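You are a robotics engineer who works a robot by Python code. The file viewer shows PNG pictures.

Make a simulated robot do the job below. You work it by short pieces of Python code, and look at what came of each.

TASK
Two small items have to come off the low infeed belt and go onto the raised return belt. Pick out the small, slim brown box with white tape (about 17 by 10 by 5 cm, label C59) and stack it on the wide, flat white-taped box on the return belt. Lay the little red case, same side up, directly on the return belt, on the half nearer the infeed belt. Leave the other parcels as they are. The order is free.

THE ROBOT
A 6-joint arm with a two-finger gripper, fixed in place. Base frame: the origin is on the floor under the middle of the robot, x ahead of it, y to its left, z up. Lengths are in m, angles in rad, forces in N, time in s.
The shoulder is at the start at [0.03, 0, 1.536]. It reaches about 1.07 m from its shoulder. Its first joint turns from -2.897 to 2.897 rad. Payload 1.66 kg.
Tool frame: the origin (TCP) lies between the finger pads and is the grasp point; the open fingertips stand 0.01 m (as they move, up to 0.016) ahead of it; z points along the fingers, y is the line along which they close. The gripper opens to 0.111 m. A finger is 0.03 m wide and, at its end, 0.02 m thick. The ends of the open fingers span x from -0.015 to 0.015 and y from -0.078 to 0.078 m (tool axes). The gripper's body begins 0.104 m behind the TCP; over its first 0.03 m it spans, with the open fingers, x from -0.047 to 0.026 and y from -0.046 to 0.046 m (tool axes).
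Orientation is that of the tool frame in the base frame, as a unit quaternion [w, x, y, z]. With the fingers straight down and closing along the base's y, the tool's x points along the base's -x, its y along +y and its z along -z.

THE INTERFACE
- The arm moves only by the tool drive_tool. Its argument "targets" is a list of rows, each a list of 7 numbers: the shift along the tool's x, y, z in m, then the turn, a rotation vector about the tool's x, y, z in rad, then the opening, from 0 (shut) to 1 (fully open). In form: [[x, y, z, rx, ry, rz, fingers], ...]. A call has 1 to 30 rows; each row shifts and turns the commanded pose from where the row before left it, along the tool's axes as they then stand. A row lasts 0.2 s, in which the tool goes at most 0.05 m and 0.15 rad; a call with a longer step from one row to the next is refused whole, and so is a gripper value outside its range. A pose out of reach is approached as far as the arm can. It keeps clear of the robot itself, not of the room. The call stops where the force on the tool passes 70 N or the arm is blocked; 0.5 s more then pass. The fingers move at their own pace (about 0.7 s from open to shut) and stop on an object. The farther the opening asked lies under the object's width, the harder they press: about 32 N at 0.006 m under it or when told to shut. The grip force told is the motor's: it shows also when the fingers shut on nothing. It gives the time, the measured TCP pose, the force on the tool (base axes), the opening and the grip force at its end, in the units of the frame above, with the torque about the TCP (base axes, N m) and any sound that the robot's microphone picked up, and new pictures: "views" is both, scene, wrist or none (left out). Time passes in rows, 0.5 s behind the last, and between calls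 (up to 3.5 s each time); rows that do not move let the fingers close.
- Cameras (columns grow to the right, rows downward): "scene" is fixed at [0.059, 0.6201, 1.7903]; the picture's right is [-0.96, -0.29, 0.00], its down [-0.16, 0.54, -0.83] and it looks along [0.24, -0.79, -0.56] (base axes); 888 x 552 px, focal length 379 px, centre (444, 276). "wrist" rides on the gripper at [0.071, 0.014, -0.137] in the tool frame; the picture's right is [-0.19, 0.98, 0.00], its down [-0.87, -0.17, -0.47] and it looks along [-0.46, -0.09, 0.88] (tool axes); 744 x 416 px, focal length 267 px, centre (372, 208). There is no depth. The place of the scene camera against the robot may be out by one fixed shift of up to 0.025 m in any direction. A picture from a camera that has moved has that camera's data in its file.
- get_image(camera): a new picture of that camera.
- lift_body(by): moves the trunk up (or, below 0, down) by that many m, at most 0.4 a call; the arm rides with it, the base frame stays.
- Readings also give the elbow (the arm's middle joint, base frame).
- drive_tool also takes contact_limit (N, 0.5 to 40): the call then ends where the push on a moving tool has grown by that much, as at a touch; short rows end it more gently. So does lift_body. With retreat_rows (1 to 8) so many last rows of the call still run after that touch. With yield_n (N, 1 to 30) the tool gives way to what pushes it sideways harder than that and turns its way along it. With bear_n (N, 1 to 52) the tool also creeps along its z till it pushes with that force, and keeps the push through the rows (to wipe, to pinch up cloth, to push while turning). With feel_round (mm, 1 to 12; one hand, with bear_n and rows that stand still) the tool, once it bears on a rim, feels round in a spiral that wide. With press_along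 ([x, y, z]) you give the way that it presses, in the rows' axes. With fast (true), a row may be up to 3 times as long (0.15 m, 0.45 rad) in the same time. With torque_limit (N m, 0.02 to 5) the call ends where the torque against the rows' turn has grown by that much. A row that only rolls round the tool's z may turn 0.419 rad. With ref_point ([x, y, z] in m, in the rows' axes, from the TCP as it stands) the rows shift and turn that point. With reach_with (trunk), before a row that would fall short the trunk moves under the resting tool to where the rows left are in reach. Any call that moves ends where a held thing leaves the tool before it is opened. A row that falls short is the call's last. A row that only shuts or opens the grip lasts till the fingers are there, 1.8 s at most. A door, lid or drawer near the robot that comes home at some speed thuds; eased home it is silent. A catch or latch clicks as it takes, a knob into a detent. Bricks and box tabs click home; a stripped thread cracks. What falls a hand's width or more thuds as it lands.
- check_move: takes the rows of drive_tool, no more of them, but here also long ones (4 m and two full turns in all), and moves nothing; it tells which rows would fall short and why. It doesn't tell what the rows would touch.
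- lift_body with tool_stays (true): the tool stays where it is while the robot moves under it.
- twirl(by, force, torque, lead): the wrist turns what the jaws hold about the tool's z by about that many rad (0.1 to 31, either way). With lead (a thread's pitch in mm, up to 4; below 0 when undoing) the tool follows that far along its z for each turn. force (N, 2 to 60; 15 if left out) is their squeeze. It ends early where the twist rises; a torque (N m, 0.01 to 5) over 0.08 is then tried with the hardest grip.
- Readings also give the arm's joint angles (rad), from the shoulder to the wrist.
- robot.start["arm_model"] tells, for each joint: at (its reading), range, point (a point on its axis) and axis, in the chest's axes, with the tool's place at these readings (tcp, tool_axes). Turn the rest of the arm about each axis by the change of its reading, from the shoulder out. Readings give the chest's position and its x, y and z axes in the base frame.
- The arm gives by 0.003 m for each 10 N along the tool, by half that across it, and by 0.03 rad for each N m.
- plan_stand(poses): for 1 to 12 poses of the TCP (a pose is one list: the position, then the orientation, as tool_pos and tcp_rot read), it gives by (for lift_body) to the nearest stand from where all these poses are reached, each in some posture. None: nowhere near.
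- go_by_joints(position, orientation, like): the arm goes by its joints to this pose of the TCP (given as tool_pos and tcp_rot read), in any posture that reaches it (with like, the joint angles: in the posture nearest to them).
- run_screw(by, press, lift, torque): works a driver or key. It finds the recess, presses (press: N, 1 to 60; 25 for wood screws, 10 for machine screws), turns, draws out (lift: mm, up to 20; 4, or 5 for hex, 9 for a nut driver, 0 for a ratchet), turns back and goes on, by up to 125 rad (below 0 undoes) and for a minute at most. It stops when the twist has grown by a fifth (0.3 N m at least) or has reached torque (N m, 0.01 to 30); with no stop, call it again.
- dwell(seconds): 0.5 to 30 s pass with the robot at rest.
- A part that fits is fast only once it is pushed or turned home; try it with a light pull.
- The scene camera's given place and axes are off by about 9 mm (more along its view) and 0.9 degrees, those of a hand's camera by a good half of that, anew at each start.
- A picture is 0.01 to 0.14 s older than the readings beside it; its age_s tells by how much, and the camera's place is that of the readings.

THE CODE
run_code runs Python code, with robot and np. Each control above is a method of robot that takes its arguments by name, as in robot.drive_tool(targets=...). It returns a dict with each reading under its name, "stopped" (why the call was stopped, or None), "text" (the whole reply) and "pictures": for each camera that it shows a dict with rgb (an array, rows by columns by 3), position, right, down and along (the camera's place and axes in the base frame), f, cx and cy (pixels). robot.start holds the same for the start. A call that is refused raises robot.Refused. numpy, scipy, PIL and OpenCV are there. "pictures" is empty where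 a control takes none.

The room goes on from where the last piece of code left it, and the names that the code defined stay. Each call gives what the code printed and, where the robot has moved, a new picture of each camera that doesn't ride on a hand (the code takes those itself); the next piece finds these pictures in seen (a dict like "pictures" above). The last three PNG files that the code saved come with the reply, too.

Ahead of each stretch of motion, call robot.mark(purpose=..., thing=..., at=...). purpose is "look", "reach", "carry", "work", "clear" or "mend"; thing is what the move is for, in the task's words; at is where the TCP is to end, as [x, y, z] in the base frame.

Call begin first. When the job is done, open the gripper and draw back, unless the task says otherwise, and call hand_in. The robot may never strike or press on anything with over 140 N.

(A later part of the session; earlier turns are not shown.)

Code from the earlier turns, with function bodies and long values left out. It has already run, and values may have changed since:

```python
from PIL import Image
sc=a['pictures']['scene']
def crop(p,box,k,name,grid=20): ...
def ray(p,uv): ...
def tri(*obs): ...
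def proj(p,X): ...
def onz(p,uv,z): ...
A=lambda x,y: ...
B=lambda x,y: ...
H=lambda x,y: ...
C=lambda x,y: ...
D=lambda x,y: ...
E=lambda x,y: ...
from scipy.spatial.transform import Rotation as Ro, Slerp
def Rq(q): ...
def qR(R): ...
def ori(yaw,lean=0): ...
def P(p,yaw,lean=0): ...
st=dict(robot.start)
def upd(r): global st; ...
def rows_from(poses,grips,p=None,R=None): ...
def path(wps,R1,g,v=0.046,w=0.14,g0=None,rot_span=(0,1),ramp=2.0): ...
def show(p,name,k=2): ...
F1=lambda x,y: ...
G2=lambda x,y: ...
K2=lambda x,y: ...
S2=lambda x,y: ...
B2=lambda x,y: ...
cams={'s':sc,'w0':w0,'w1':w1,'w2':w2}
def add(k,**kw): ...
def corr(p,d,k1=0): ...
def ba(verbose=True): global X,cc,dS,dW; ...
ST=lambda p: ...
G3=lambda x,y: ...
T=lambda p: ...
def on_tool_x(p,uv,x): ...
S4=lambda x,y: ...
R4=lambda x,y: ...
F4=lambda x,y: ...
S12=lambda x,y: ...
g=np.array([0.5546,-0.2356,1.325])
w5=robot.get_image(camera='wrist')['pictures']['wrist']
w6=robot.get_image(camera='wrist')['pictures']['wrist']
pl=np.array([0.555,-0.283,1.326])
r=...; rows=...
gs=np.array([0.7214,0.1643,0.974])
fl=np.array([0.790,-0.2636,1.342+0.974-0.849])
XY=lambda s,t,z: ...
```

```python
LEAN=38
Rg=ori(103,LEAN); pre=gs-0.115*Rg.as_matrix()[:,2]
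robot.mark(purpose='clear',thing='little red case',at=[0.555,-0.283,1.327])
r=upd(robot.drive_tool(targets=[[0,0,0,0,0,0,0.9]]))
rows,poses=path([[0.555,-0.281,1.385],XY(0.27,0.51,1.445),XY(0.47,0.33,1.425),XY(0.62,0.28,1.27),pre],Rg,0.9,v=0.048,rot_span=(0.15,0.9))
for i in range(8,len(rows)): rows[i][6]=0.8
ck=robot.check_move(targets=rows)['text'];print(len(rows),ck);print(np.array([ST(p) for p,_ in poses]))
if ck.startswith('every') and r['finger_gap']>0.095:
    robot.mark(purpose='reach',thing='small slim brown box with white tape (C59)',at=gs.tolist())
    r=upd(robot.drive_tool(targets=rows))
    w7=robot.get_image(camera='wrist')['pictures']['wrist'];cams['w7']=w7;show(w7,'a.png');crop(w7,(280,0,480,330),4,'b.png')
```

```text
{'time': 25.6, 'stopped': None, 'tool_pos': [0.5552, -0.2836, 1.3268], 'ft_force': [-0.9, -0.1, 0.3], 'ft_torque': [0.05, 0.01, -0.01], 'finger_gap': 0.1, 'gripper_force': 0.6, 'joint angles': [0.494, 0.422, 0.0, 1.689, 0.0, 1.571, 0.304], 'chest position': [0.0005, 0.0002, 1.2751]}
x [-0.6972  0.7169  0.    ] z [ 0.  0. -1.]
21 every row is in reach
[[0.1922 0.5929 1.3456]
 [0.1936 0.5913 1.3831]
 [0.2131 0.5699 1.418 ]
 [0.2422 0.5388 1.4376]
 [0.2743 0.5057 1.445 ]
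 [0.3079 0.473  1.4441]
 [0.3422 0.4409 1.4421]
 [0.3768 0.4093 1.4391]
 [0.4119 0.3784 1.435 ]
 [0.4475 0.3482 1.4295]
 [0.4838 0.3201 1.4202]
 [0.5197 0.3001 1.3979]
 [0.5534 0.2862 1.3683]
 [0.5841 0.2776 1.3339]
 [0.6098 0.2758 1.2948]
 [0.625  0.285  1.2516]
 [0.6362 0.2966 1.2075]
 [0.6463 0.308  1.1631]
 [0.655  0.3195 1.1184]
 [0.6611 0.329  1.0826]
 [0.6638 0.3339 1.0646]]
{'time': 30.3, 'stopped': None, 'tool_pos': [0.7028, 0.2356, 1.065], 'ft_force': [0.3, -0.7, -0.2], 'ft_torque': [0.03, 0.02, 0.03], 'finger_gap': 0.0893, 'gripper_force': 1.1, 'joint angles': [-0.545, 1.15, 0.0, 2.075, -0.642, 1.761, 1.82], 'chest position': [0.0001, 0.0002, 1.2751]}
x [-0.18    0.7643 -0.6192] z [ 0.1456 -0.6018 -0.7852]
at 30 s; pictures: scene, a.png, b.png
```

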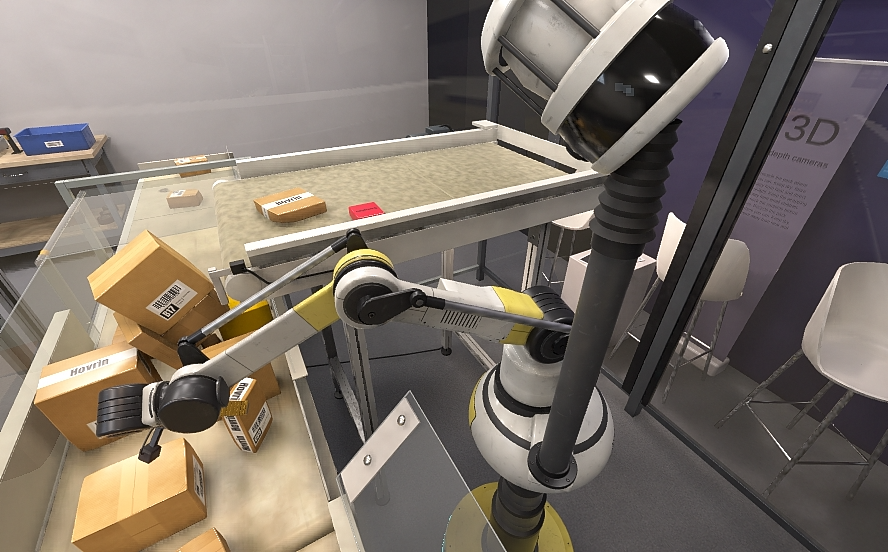

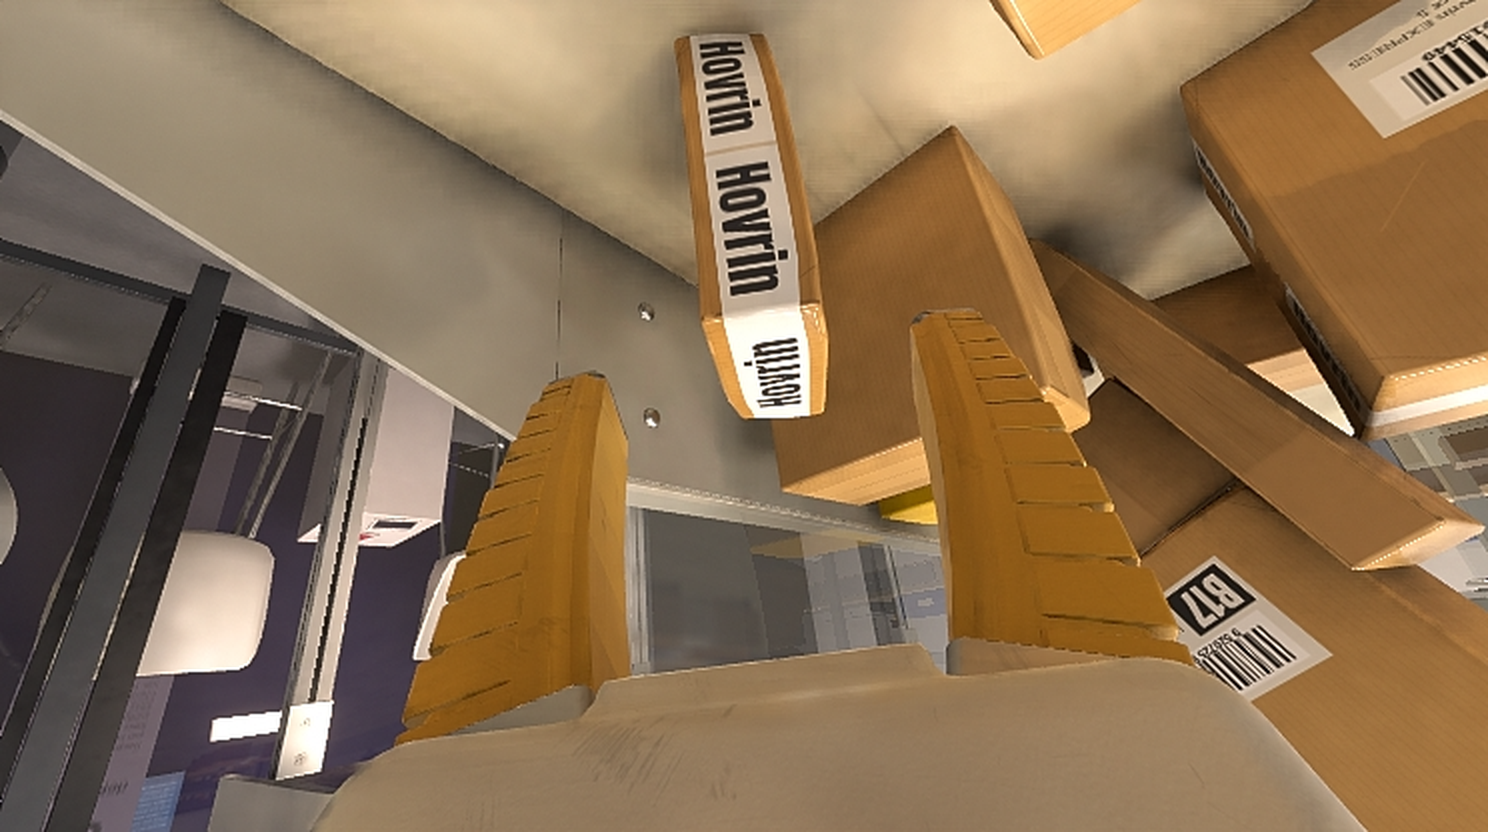

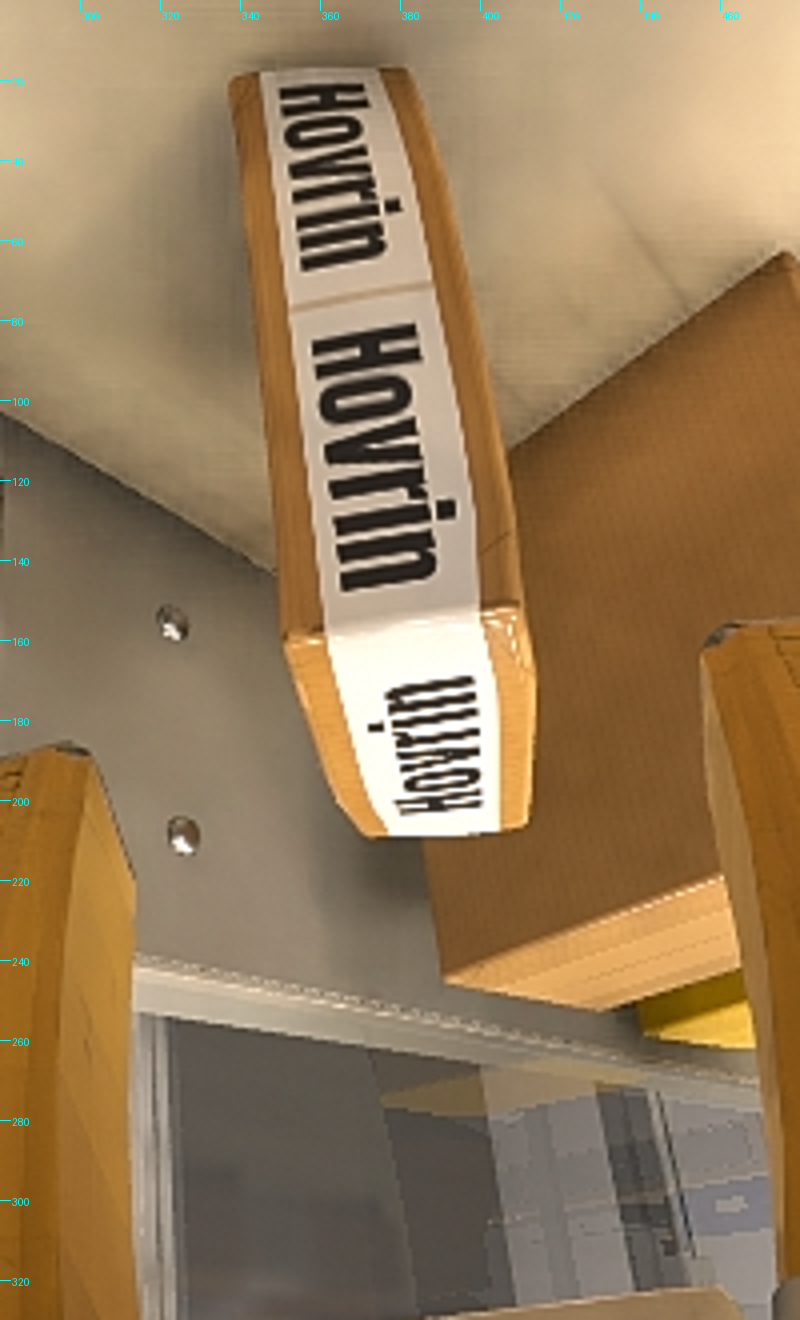

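```python
Q7=lambda x,y:(280+x/4,y/4)
add('top L+y',w7=Q7(283,640));add('top F+y',w7=Q7(522,605));add('top L-y',w7=Q7(362,838));add('top F-y',w7=Q7(530,828))
add('bot L+y',w7=Q7(228,76));add('bot F+y',w7=Q7(410,67));add('nb top1',w7=Q7(443,982));add('nb bot2',w7=Q7(786,250));add('big top',w7=H(1036,60))
add('flat nl',w5=H(1335,527));add('flat fl',w5=H(1336,746));add('flat tape n',w5=H(1338,624));add('flat tape f',w5=H(1338,679));add('flat bot nr',w5=H(923,582))
ba(('flat','top','bot','big top'))
Rt=Rq(st['tcp_rot']);pt=np.array(st['tool_pos'])
for k in X:
    if k[:3] in('top','bot'): print(k,T(X[k]))
print('gs',T(gs))
print([on_tool_x(cc['w7'],H(*uv),0.014) for uv in [(606,378),(911,327),(590,520),(945,480),(588,685),(953,638)]])
print([on_tool_x(cc['w7'],H(*uv),-0.014) for uv in [(627,440),(627,520),(630,675)]])
```

```text
scene [-0.0115  0.0046  0.0058  0.0085  0.0172  0.0068] wrist [-0.0065  0.0045 -0.0033 -0.0013  0.0027 -0.0034] sd [0.0019 0.003  0.0013 0.0023 0.0019 0.0015 0.0005 0.0007 0.0005 0.0007 0.0006 0.0012]
top L+y        [0.6877 0.2112 1.0203] s,t [0.6356 0.3369] [0.8, 0.3, 1.0, 0.2, 0.2] 0.0009
top L-y        [0.7106 0.1124 1.0177] s,t [0.582 0.423] [0.5, 0.1, 0.2, 0.1] 0.001
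top F+y        [0.7325 0.2146 1.0175] s,t [0.6697 0.3662] [0.2, 1.0, 0.7, 0.5, 0.3] 0.0009
top F-y        [0.7552 0.1184 1.0202] s,t [0.6177 0.4503] [1.4, 0.3, 0.4, 0.3, 0.9] 0.001
bot L+y        [0.6883 0.2103 0.8512] s,t [0.6354 0.3381] [0.7, 0.3, 0.9, 1.3, 0.3, 0.4] 0.0013
bot L-y        [0.7121 0.1088 0.849 ] s,t [0.5805 0.4266] [0.6, 0.2, 0.2] 0.0019
big top        [0.7974 0.2772 0.9732] s,t [0.7598 0.3678] [0.8, 0.3, 0.2, 0.9, 0.4] 0.0014
big top2       [0.6932 0.3706 0.9712] s,t [0.7522 0.2282] [0.7, 0.6, 0.8, 0.7] 0.0027
flat top nr    [ 0.6825 -0.2851  1.3493] s,t [0.281  0.6842] [0.0, 0.0] 0.0044
flat bot nr    [ 0.6829 -0.2873  1.3177] s,t [0.2797 0.686 ] [0.2, 0.8, 0.3] 0.002
bot F+y        [0.7329 0.2143 0.8518] s,t [0.6698 0.3667] [0.9, 0.6, 1.4, 0.5, 0.9] 0.0013
flat nl        [ 0.7583 -0.1667  1.3483] s,t [0.4183 0.6541] [0.4, 1.3, 1.0] 0.0011
flat fl        [ 0.8937 -0.2391  1.3471] s,t [0.4629 0.801 ] [0.3, 0.9, 0.8] 0.0011
flat tape n    [ 0.8119 -0.1931  1.3466] s,t [0.4375 0.7106] [0.7, 1.1, 0.9] 0.0011
flat tape f    [ 0.8421 -0.211   1.3483] s,t [0.4463 0.7447] [0.4, 1.0, 0.6] 0.001
flat fr        [ 0.8152 -0.3537  1.355 ] s,t [0.3263 0.8266] [0.1, 0.1] 0.005
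flat H         [ 0.8065 -0.2374  1.3475] s,t [0.4024 0.7381] [0.4, 0.1] 0.0015
top L+y [ 0.0117 -0.0205  0.0476]
top L-y [-0.0663 -0.0211  0.1124]
top F+y [0.008  0.0239 0.0543]
top F-y [-0.0713  0.0237  0.1133]
bot L+y [ 0.1156 -0.0206  0.181 ]
bot L-y [ 0.0351 -0.021   0.2473]
bot F+y [0.1103 0.0237 0.1846]
gs [-0.0015  0.0013  0.1171]
[array([ 0.014 , -0.0453,  0.0004]), array([ 0.014 ,  0.0427, -0.0013]), array([ 0.014 , -0.0322, -0.0673]), array([ 0.014 ,  0.0293, -0.0709]), array([ 0.014 , -0.0235, -0.1007]), array([ 0.014 ,  0.0206, -0.1004])]
[array([-0.014 , -0.0497,  0.0125]), array([-0.014 , -0.0408, -0.0315]), array([-0.014 , -0.0308, -0.0784])]
at 30 s; pictures: none, as the robot has not moved
```

```python
gs=np.array([0.722,0.1643,0.976])
robot.mark(purpose='reach',thing='small slim brown box with white tape (C59)',at=gs.tolist())
rows,_=path([gs],Rg,0.8,v=0.028,ramp=1.5)
r=upd(robot.drive_tool(targets=rows))
show(robot.get_image(camera='wrist')['pictures']['wrist'],'a.png')
if r['stopped'] is None and np.linalg.norm(r['ft_force'])<4:
    r=upd(robot.drive_tool(targets=[[0,0,0,0,0,0,0]]))
w8=robot.get_image(camera='wrist')['pictures']['wrist'];show(w8,'b.png');stg=r
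```

```text
{'time': 31.9, 'stopped': None, 'tool_pos': [0.7212, 0.1647, 0.9755], 'ft_force': [-0.3, -0.7, -0.2], 'ft_torque': [0.02, -0.02, -0.04], 'finger_gap': 0.0893, 'gripper_force': 0.8, 'joint angles': [-0.445, 1.265, 0.0, 2.243, -0.646, 1.705, 1.747], 'chest position': [0.0005, 0.0, 1.2751]}
x [-0.1762  0.7706 -0.6125] z [ 0.136  -0.5972 -0.7905]
{'time': 33.6, 'stopped': None, 'tool_pos': [0.7213, 0.1652, 0.9758], 'ft_force': [0.6, 1.5, 3.9], 'ft_torque': [-0.02, 0.03, -0.03], 'finger_gap': 0.0474, 'gripper_force': 32.5, 'joint angles': [-0.445, 1.267, 0.0, 2.238, -0.644, 1.707, 1.745], 'chest position': [0.0003, 0.0003, 1.2751]}
x [-0.1791  0.7717 -0.6103] z [ 0.1367 -0.5948 -0.7922]
at 34 s; pictures: scene, a.png, b.png
```

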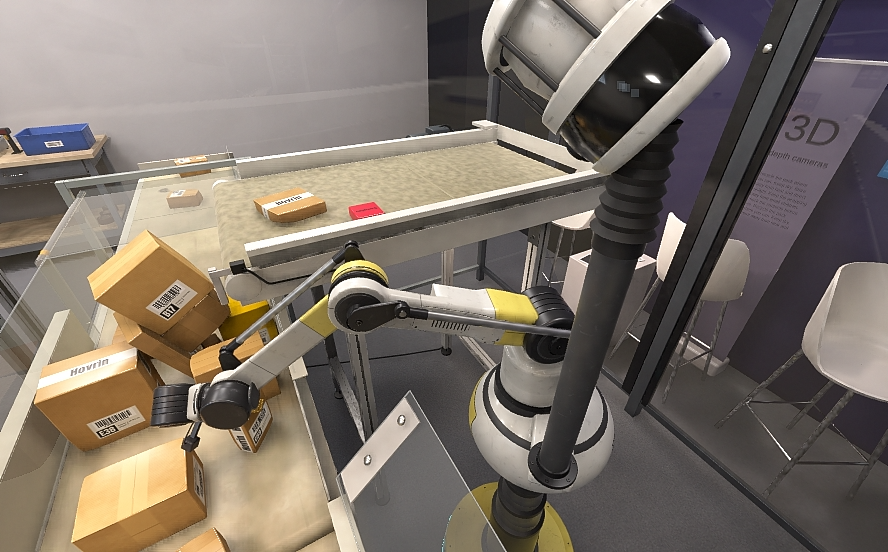

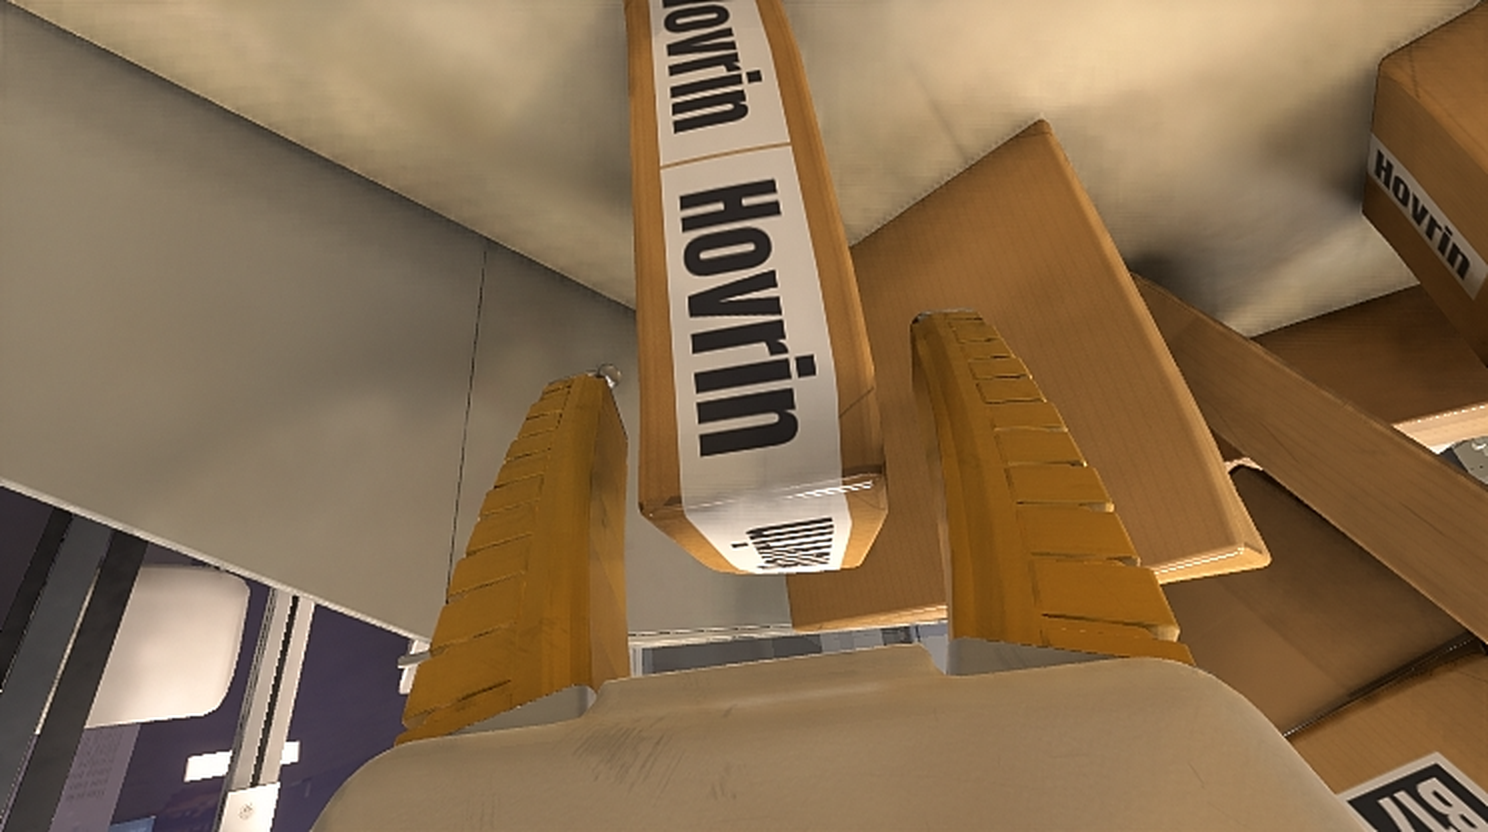

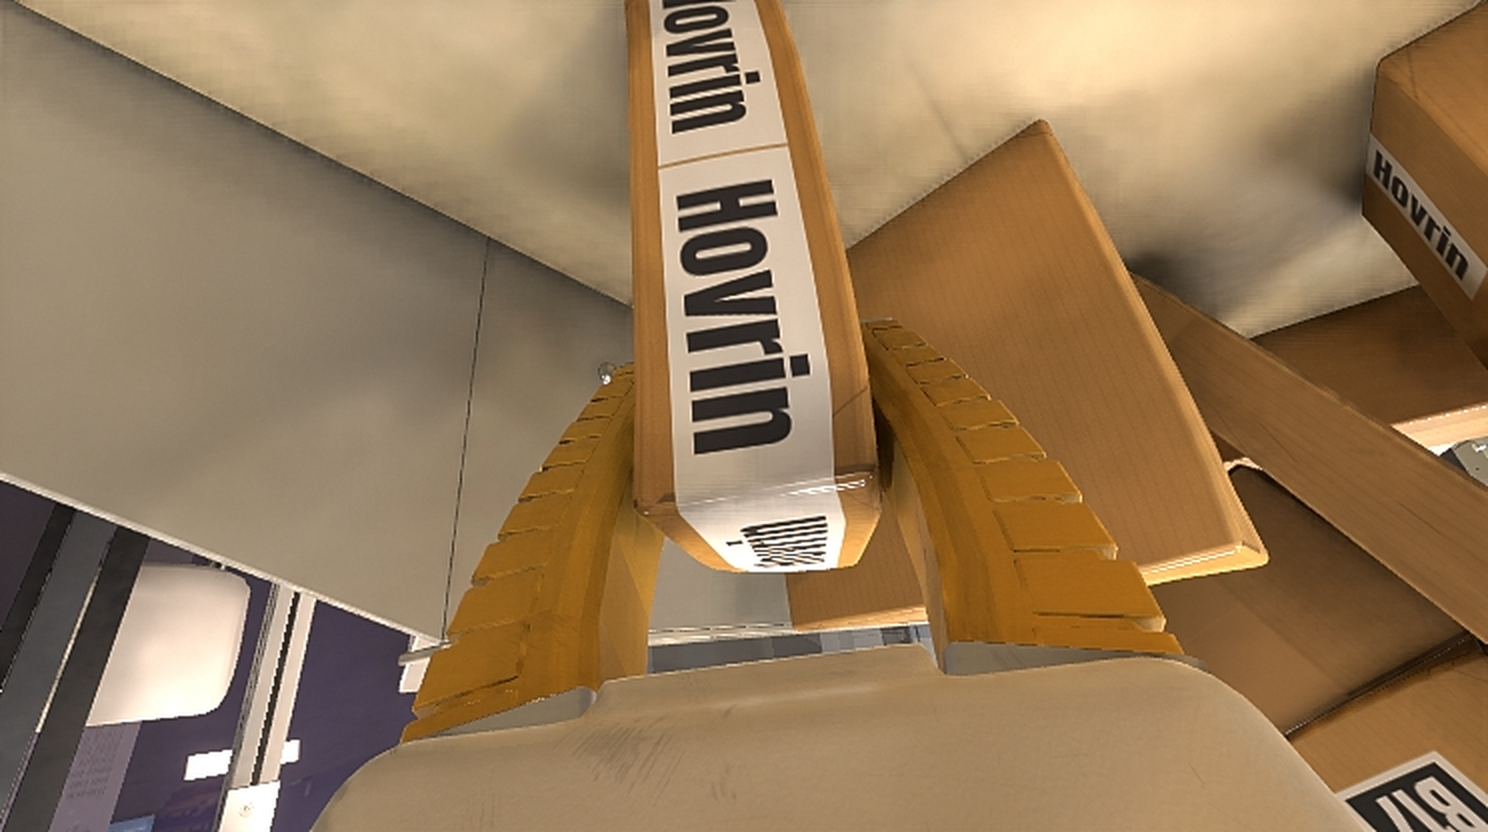

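```python
Rgr=Rq(st['tcp_rot']);Rp=Ro.from_euler('z',49,degrees=True)*Rgr
fl=np.array([0.7875,-0.2615,1.348+0.9758-0.851])
rows,poses=path([XY(0.628,0.386,1.03),XY(0.625,0.312,1.2),XY(0.602,0.30,1.44),XY(0.55,0.39,1.543),XY(0.46,0.58,1.548),fl+[0,0,0.028]],Rp,0,v=0.041,rot_span=(0.25,0.88))
dn=rows_from([(fl,Rp)],[0],*poses[-1])
ck=robot.check_move(targets=rows)['text'];print(len(rows),ck);print(np.array([ST(p) for p,_ in poses]))
if ck.startswith('every'):
    robot.mark(purpose='carry',thing='small slim brown box with white tape (C59)',at=fl.tolist())
    r=upd(robot.drive_tool(targets=rows))
    w9=robot.get_image(camera='wrist')['pictures']['wrist'];show(w9,'a.png')
    s9=robot.get_image(camera='scene')['pictures']['scene'];crop(s9,(200,90,400,260),6,'b.png')
```

```text
27 every row is in reach
[[0.6273 0.3917 0.9921]
 [0.6279 0.387  1.0245]
 [0.6288 0.3752 1.0635]
 [0.6295 0.3563 1.0998]
 [0.6293 0.3359 1.1352]
 [0.6276 0.3187 1.1722]
 [0.6236 0.3107 1.212 ]
 [0.6191 0.3066 1.2525]
 [0.6148 0.3033 1.293 ]
 [0.6107 0.3008 1.3336]
 [0.6069 0.2992 1.3743]
 [0.6036 0.2991 1.4151]
 [0.5999 0.303  1.4555]
 [0.5891 0.3209 1.4904]
 [0.5746 0.346  1.5192]
 [0.5573 0.3766 1.5397]
 [0.5384 0.4124 1.5443]
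 [0.5209 0.4494 1.5459]
 [0.504  0.4866 1.5469]
 [0.487  0.5238 1.5476]
 [0.4696 0.5608 1.548 ]
 [0.4511 0.5973 1.5473]
 [0.4323 0.6331 1.5415]
 [0.4135 0.668  1.5314]
 [0.3947 0.7019 1.5184]
 [0.3796 0.7286 1.5068]
 [0.3719 0.7418 1.5008]]
{'time': 39.5, 'stopped': None, 'tool_pos': [0.7886, -0.2627, 1.4998], 'ft_force': [-0.5, -0.8, -2.7], 'ft_torque': [-0.01, -0.03, -0.02], 'finger_gap': 0.0474, 'gripper_force': 32.2, 'joint angles': [0.297, 0.661, 0.0, 1.196, -0.145, 0.927, 0.243], 'chest position': [0.0008, 0.0002, 1.2751]}
x [-0.6971  0.3732 -0.6122] z [ 0.5405 -0.2876 -0.7907]
at 39 s; pictures: scene, a.png, b.png
```

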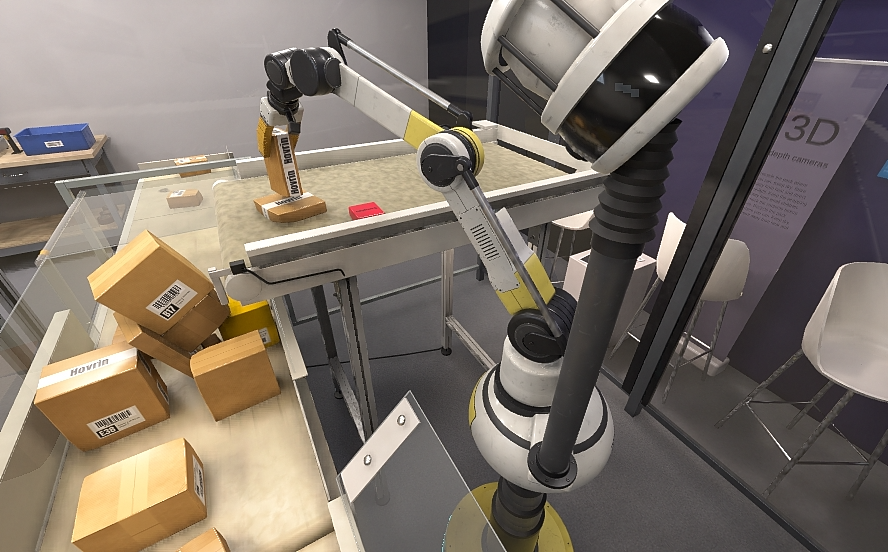

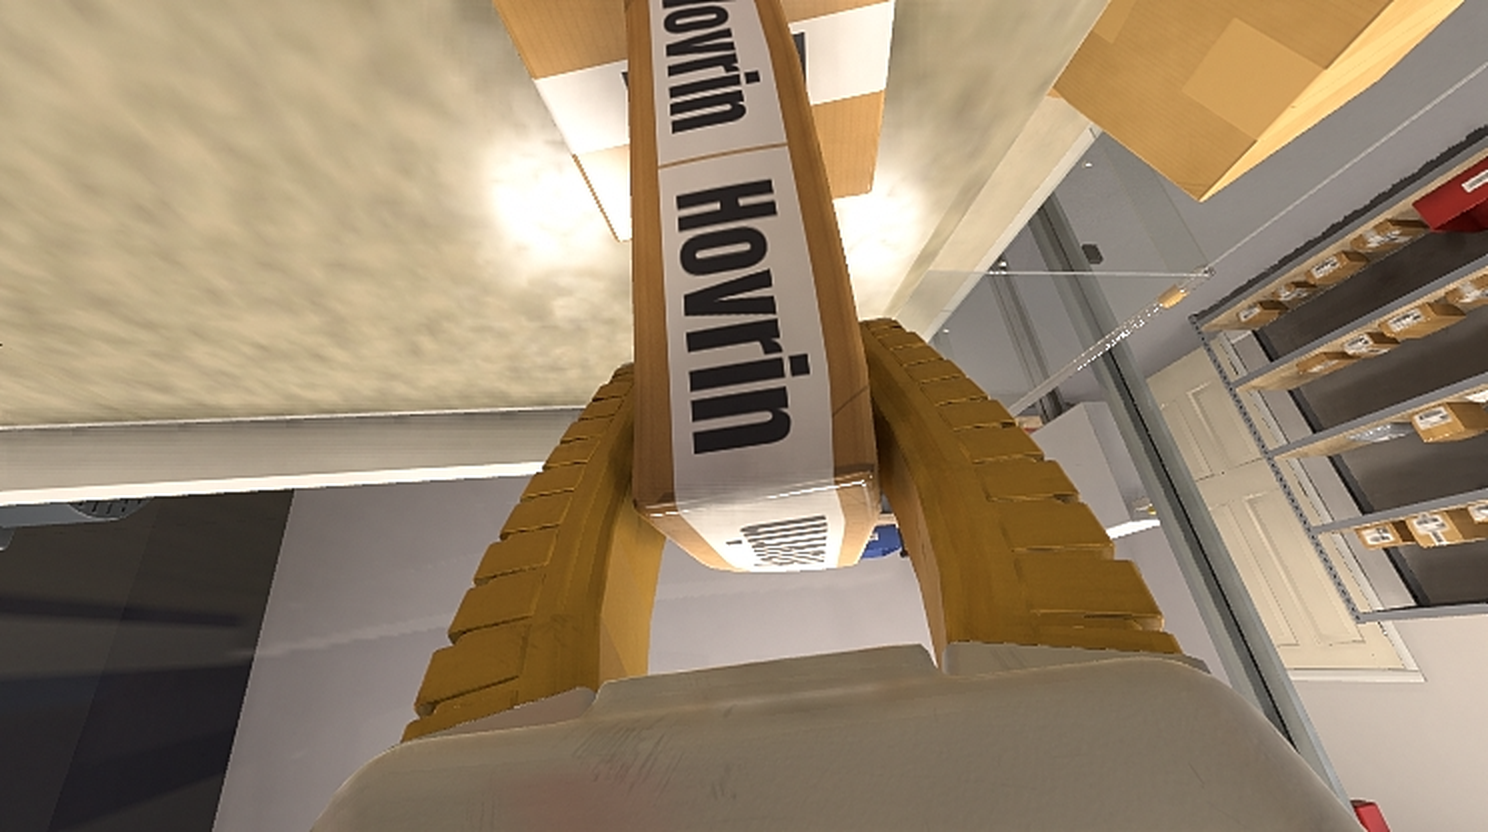

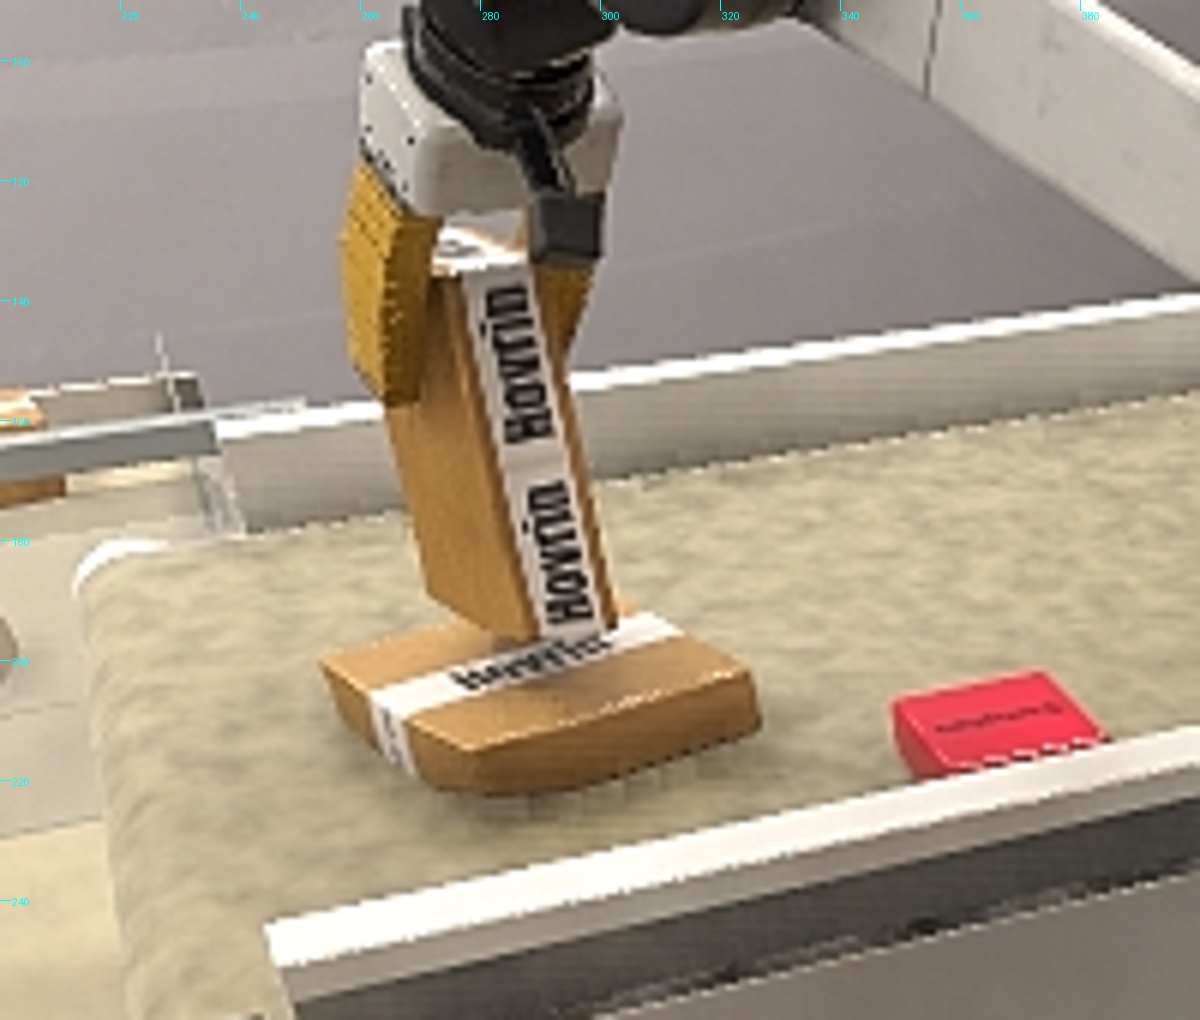

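```python
c9=corr(w9,dW);q=np.array([onz(c9,H(*uv),1.348) for uv in [(534,79),(572,155),(895,1),(884,91),(617,242),(872,192)]]);print(q,q[:4].mean(0))
ps=[(np.r_[fl[:2],z],Rp) for z in (1.495,1.490,1.485,1.481,1.478,1.4755,1.473,1.471,1.469,1.467,1.465)]
r=upd(robot.drive_tool(targets=rows_from(ps,[0]*len(ps)),contact_limit=4.5))
show(robot.get_image(camera='wrist')['pictures']['wrist'],'a.png')
crop(robot.get_image(camera='scene')['pictures']['scene'],(200,90,400,260),6,'b.png')
```

```text
[[ 0.7441 -0.3198  1.348 ]
 [ 0.776  -0.3375  1.348 ]
 [ 0.8142 -0.1925  1.348 ]
 [ 0.8458 -0.2103  1.348 ]
 [ 0.8276 -0.3652  1.348 ]
 [ 0.8961 -0.2386  1.348 ]] [ 0.795 -0.265  1.348]
{'time': 41.9, 'stopped': "stopped in row 9: the force on the tool changed by as much as was asked; the commanded pose now lies on the row's line, as far along as the tool got", 'tool_pos': [0.7855, -0.2591, 1.4748], 'ft_force': [-0.7, 1.0, 0.7], 'ft_torque': [-0.03, 0.02, 0.03], 'finger_gap': 0.0474, 'gripper_force': 32.0, 'joint angles': [0.293, 0.62, 0.0, 1.3, -0.155, 0.932, 0.246], 'chest position': [0.0004, 0.0002, 1.2751]}
x [-0.7014  0.369  -0.6098] z [ 0.5368 -0.2892 -0.7926]
at 42 s; pictures: scene, a.png, b.png
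```

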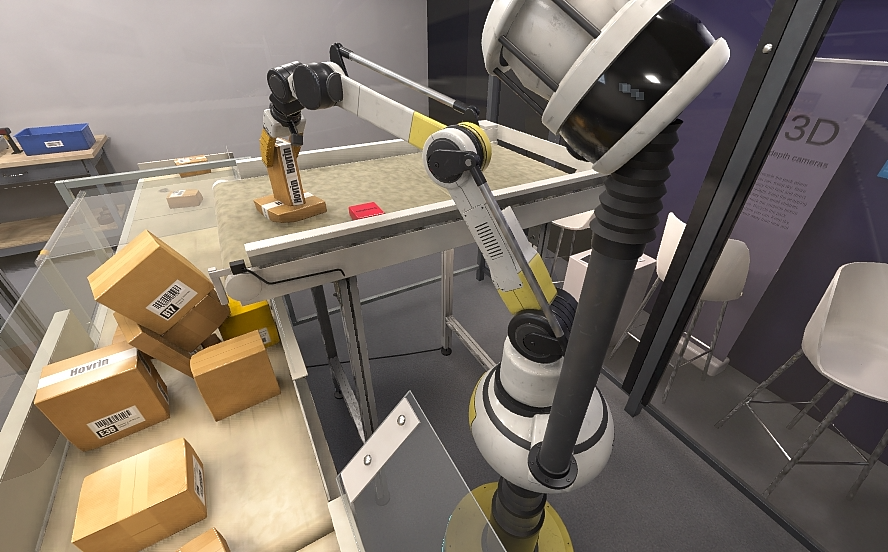

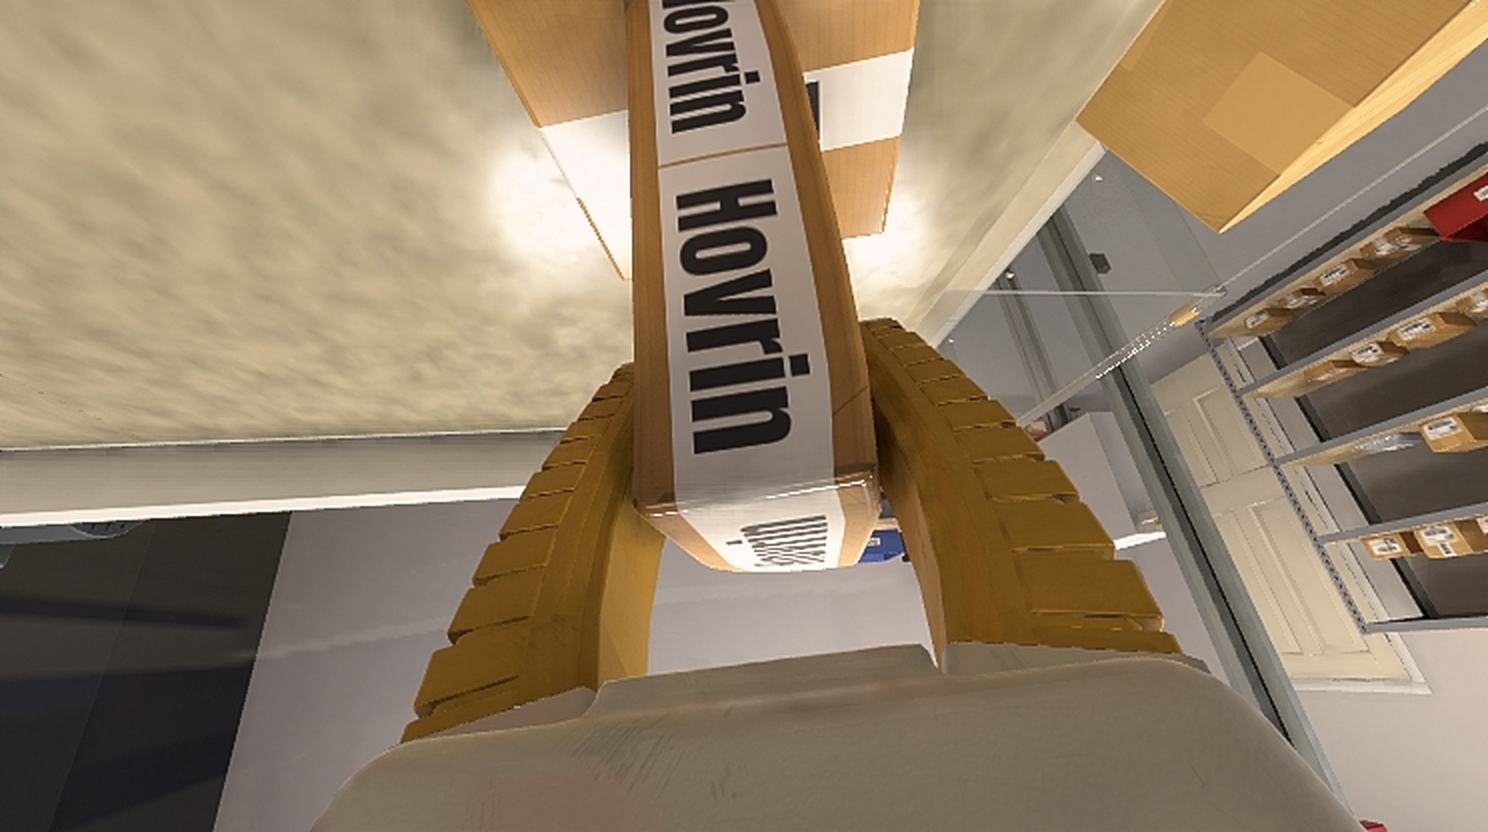

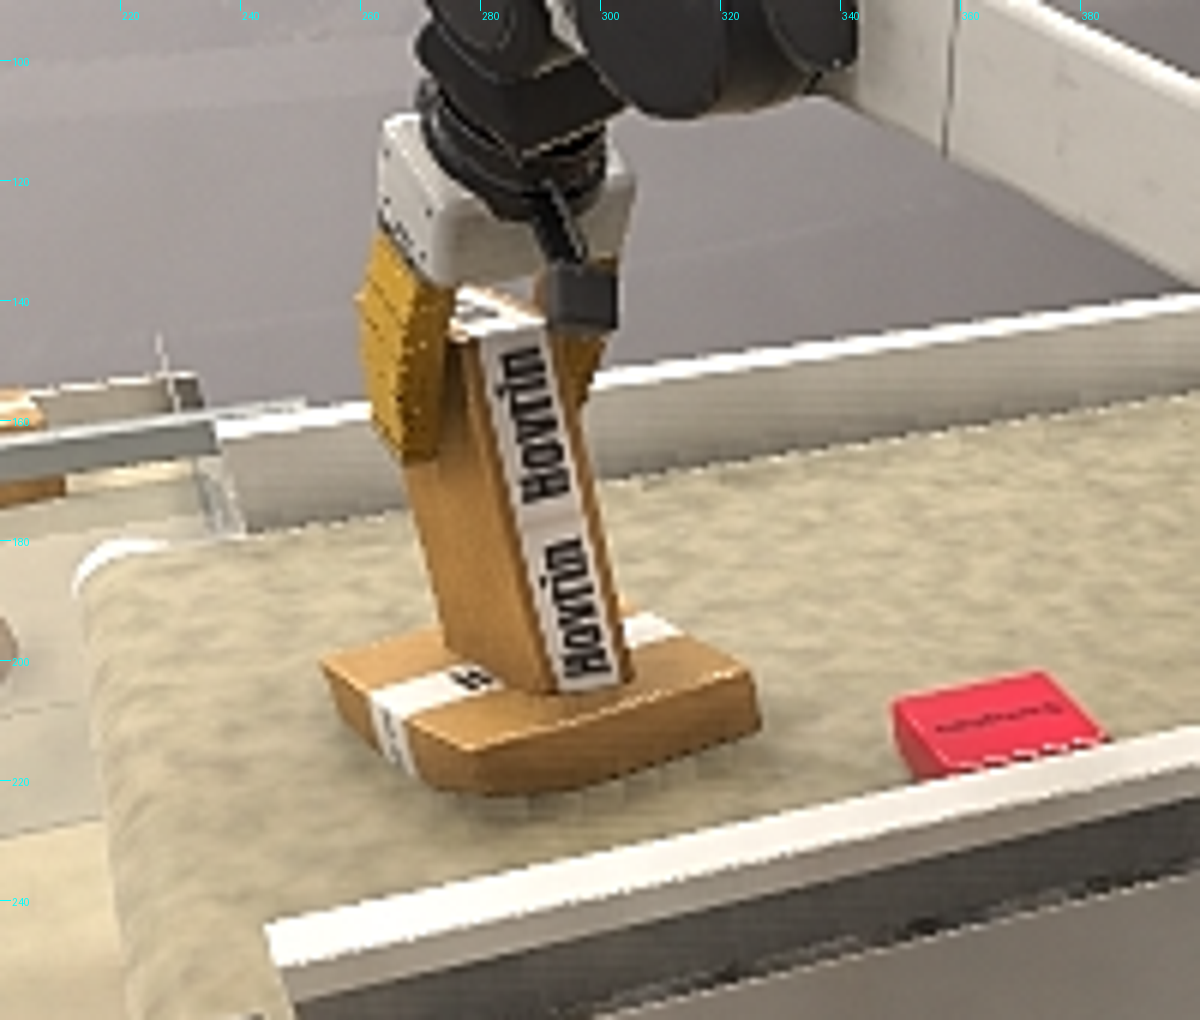

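```python
pt=np.array(st['tool_pos']);Rt=Rq(st['tcp_rot']);zt=Rt.as_matrix()[:,2];h=-np.r_[zt[:2],0]/np.linalg.norm(zt[:2])
end=pt+0.15*h+[0,0,0.115]
rows,_=path([pt-0.06*zt,end],Rt,1.0,v=0.035,ramp=1.5)
ck=robot.check_move(targets=rows)['text'];print(ck)
if ck.startswith('every'):
    robot.mark(purpose='clear',thing='small slim brown box with white tape (C59)',at=end.tolist())
    r=upd(robot.drive_tool(targets=[[0,0,0,0,0,0,1.0]]+rows));print(r['text'])
wf=robot.get_image(camera='wrist')['pictures']['wrist'];show(wf,'a.png')
sf=robot.get_image(camera='scene')['pictures']['scene'];crop(sf,(200,90,400,260),6,'b.png')
d=np.abs(sf['rgb'].astype(int)-sc['rgb'].astype(int)).max(2);Image.fromarray(np.clip(d*3,0,255).astype('uint8')).save('c.png')
```

```text
every row is in reach
{'time': 44.9, 'stopped': None, 'tool_pos': [0.6542, -0.1895, 1.5894], 'ft_force': [-0.7, 0.5, -0.6], 'ft_torque': [-0.02, 0.02, 0.0], 'finger_gap': 0.1109, 'gripper_force': 0.0, 'joint angles': [0.234, 0.248, 0.0, 1.127, -0.201, 0.941, 0.321], 'chest position': [0.0005, 0.0003, 1.2751]}
x [-0.7002  0.3696 -0.6109] z [ 0.5357 -0.2937 -0.7917]
time: 44.9
tool_pos: [0.6542, -0.1895, 1.5894]
tcp_rot: [0.312, 0.229, 0.918, -0.082]
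ft_force: [-0.7, 0.5, -0.6]
ft_torque: [-0.02, 0.02, 0.0]
finger_gap: 0.1109
gripper_force: 0.0
joint angles: [0.234, 0.248, 0.0, 1.127, -0.201, 0.941, 0.321]
elbow: [0.1216, -0.0192, 1.6409]
joints allow a turn about the tool's z of: [2.618, -3.316]
trunk travel left (down, up): [-0.273, 0.317]
chest position: [0.0005, 0.0003, 1.2751]
chest axes: [[1.0, 0.0, 0.0], [0.0, 1.0, 0.0], [0.0, 0.0, 1.0]]
at 45 s; pictures: scene, a.png, b.png, c.png
```

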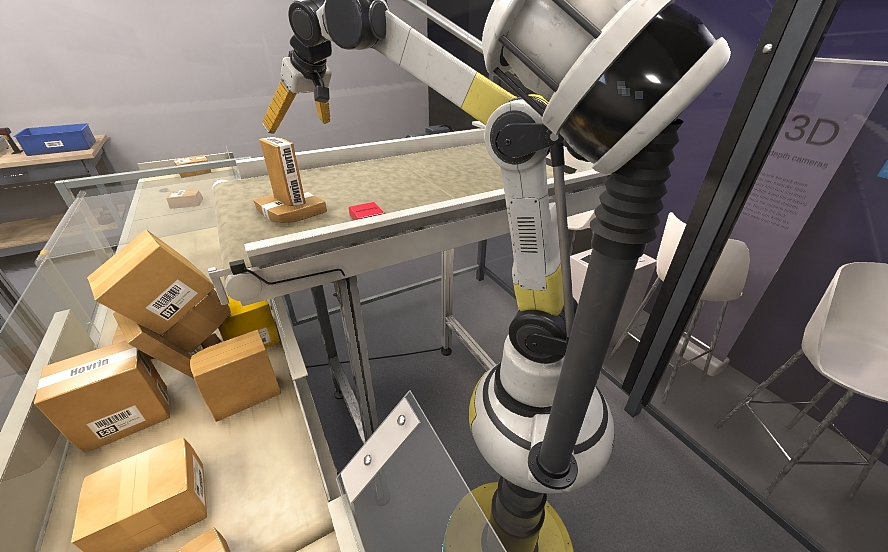

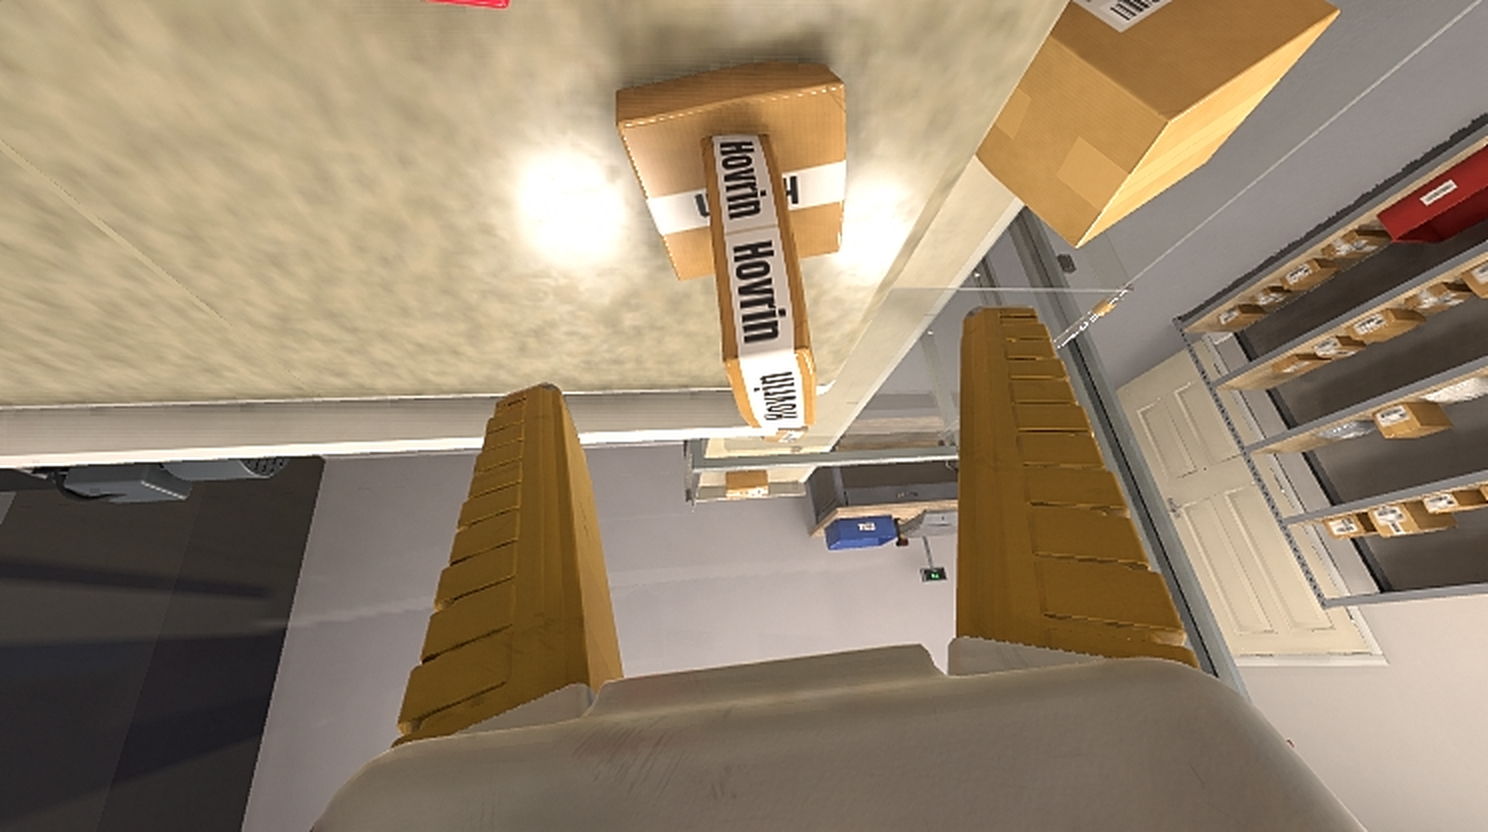

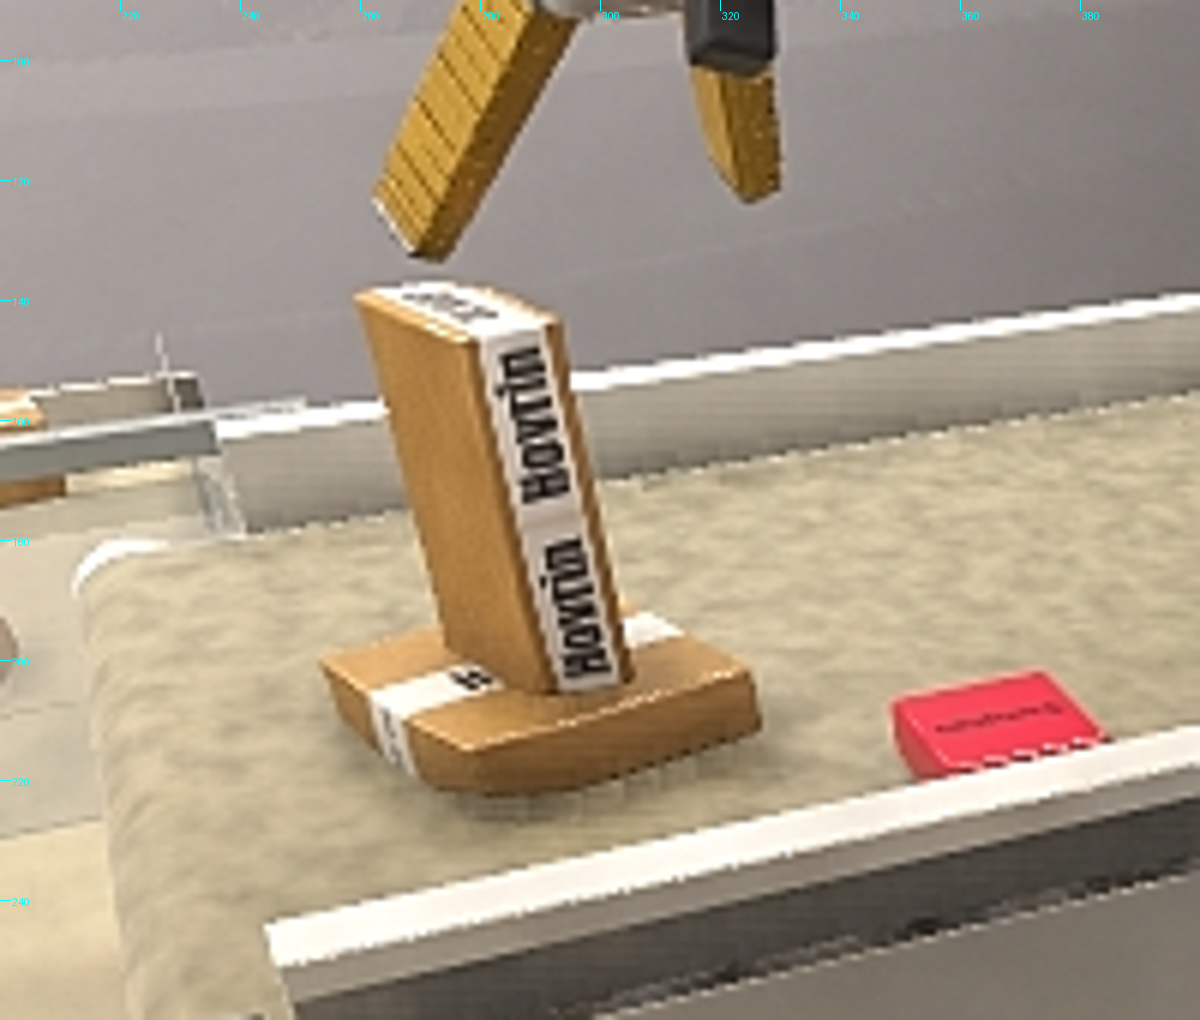

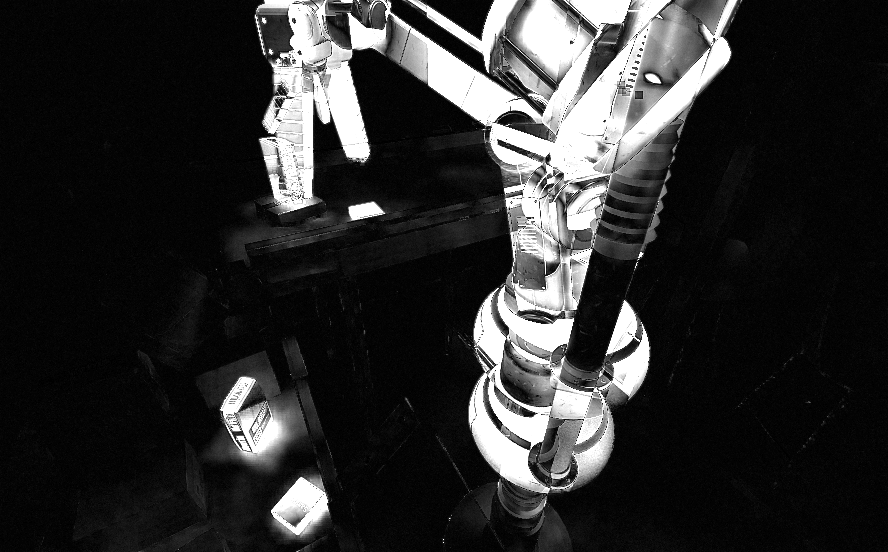

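Request:
hand_in()

```text
Handed in.
```

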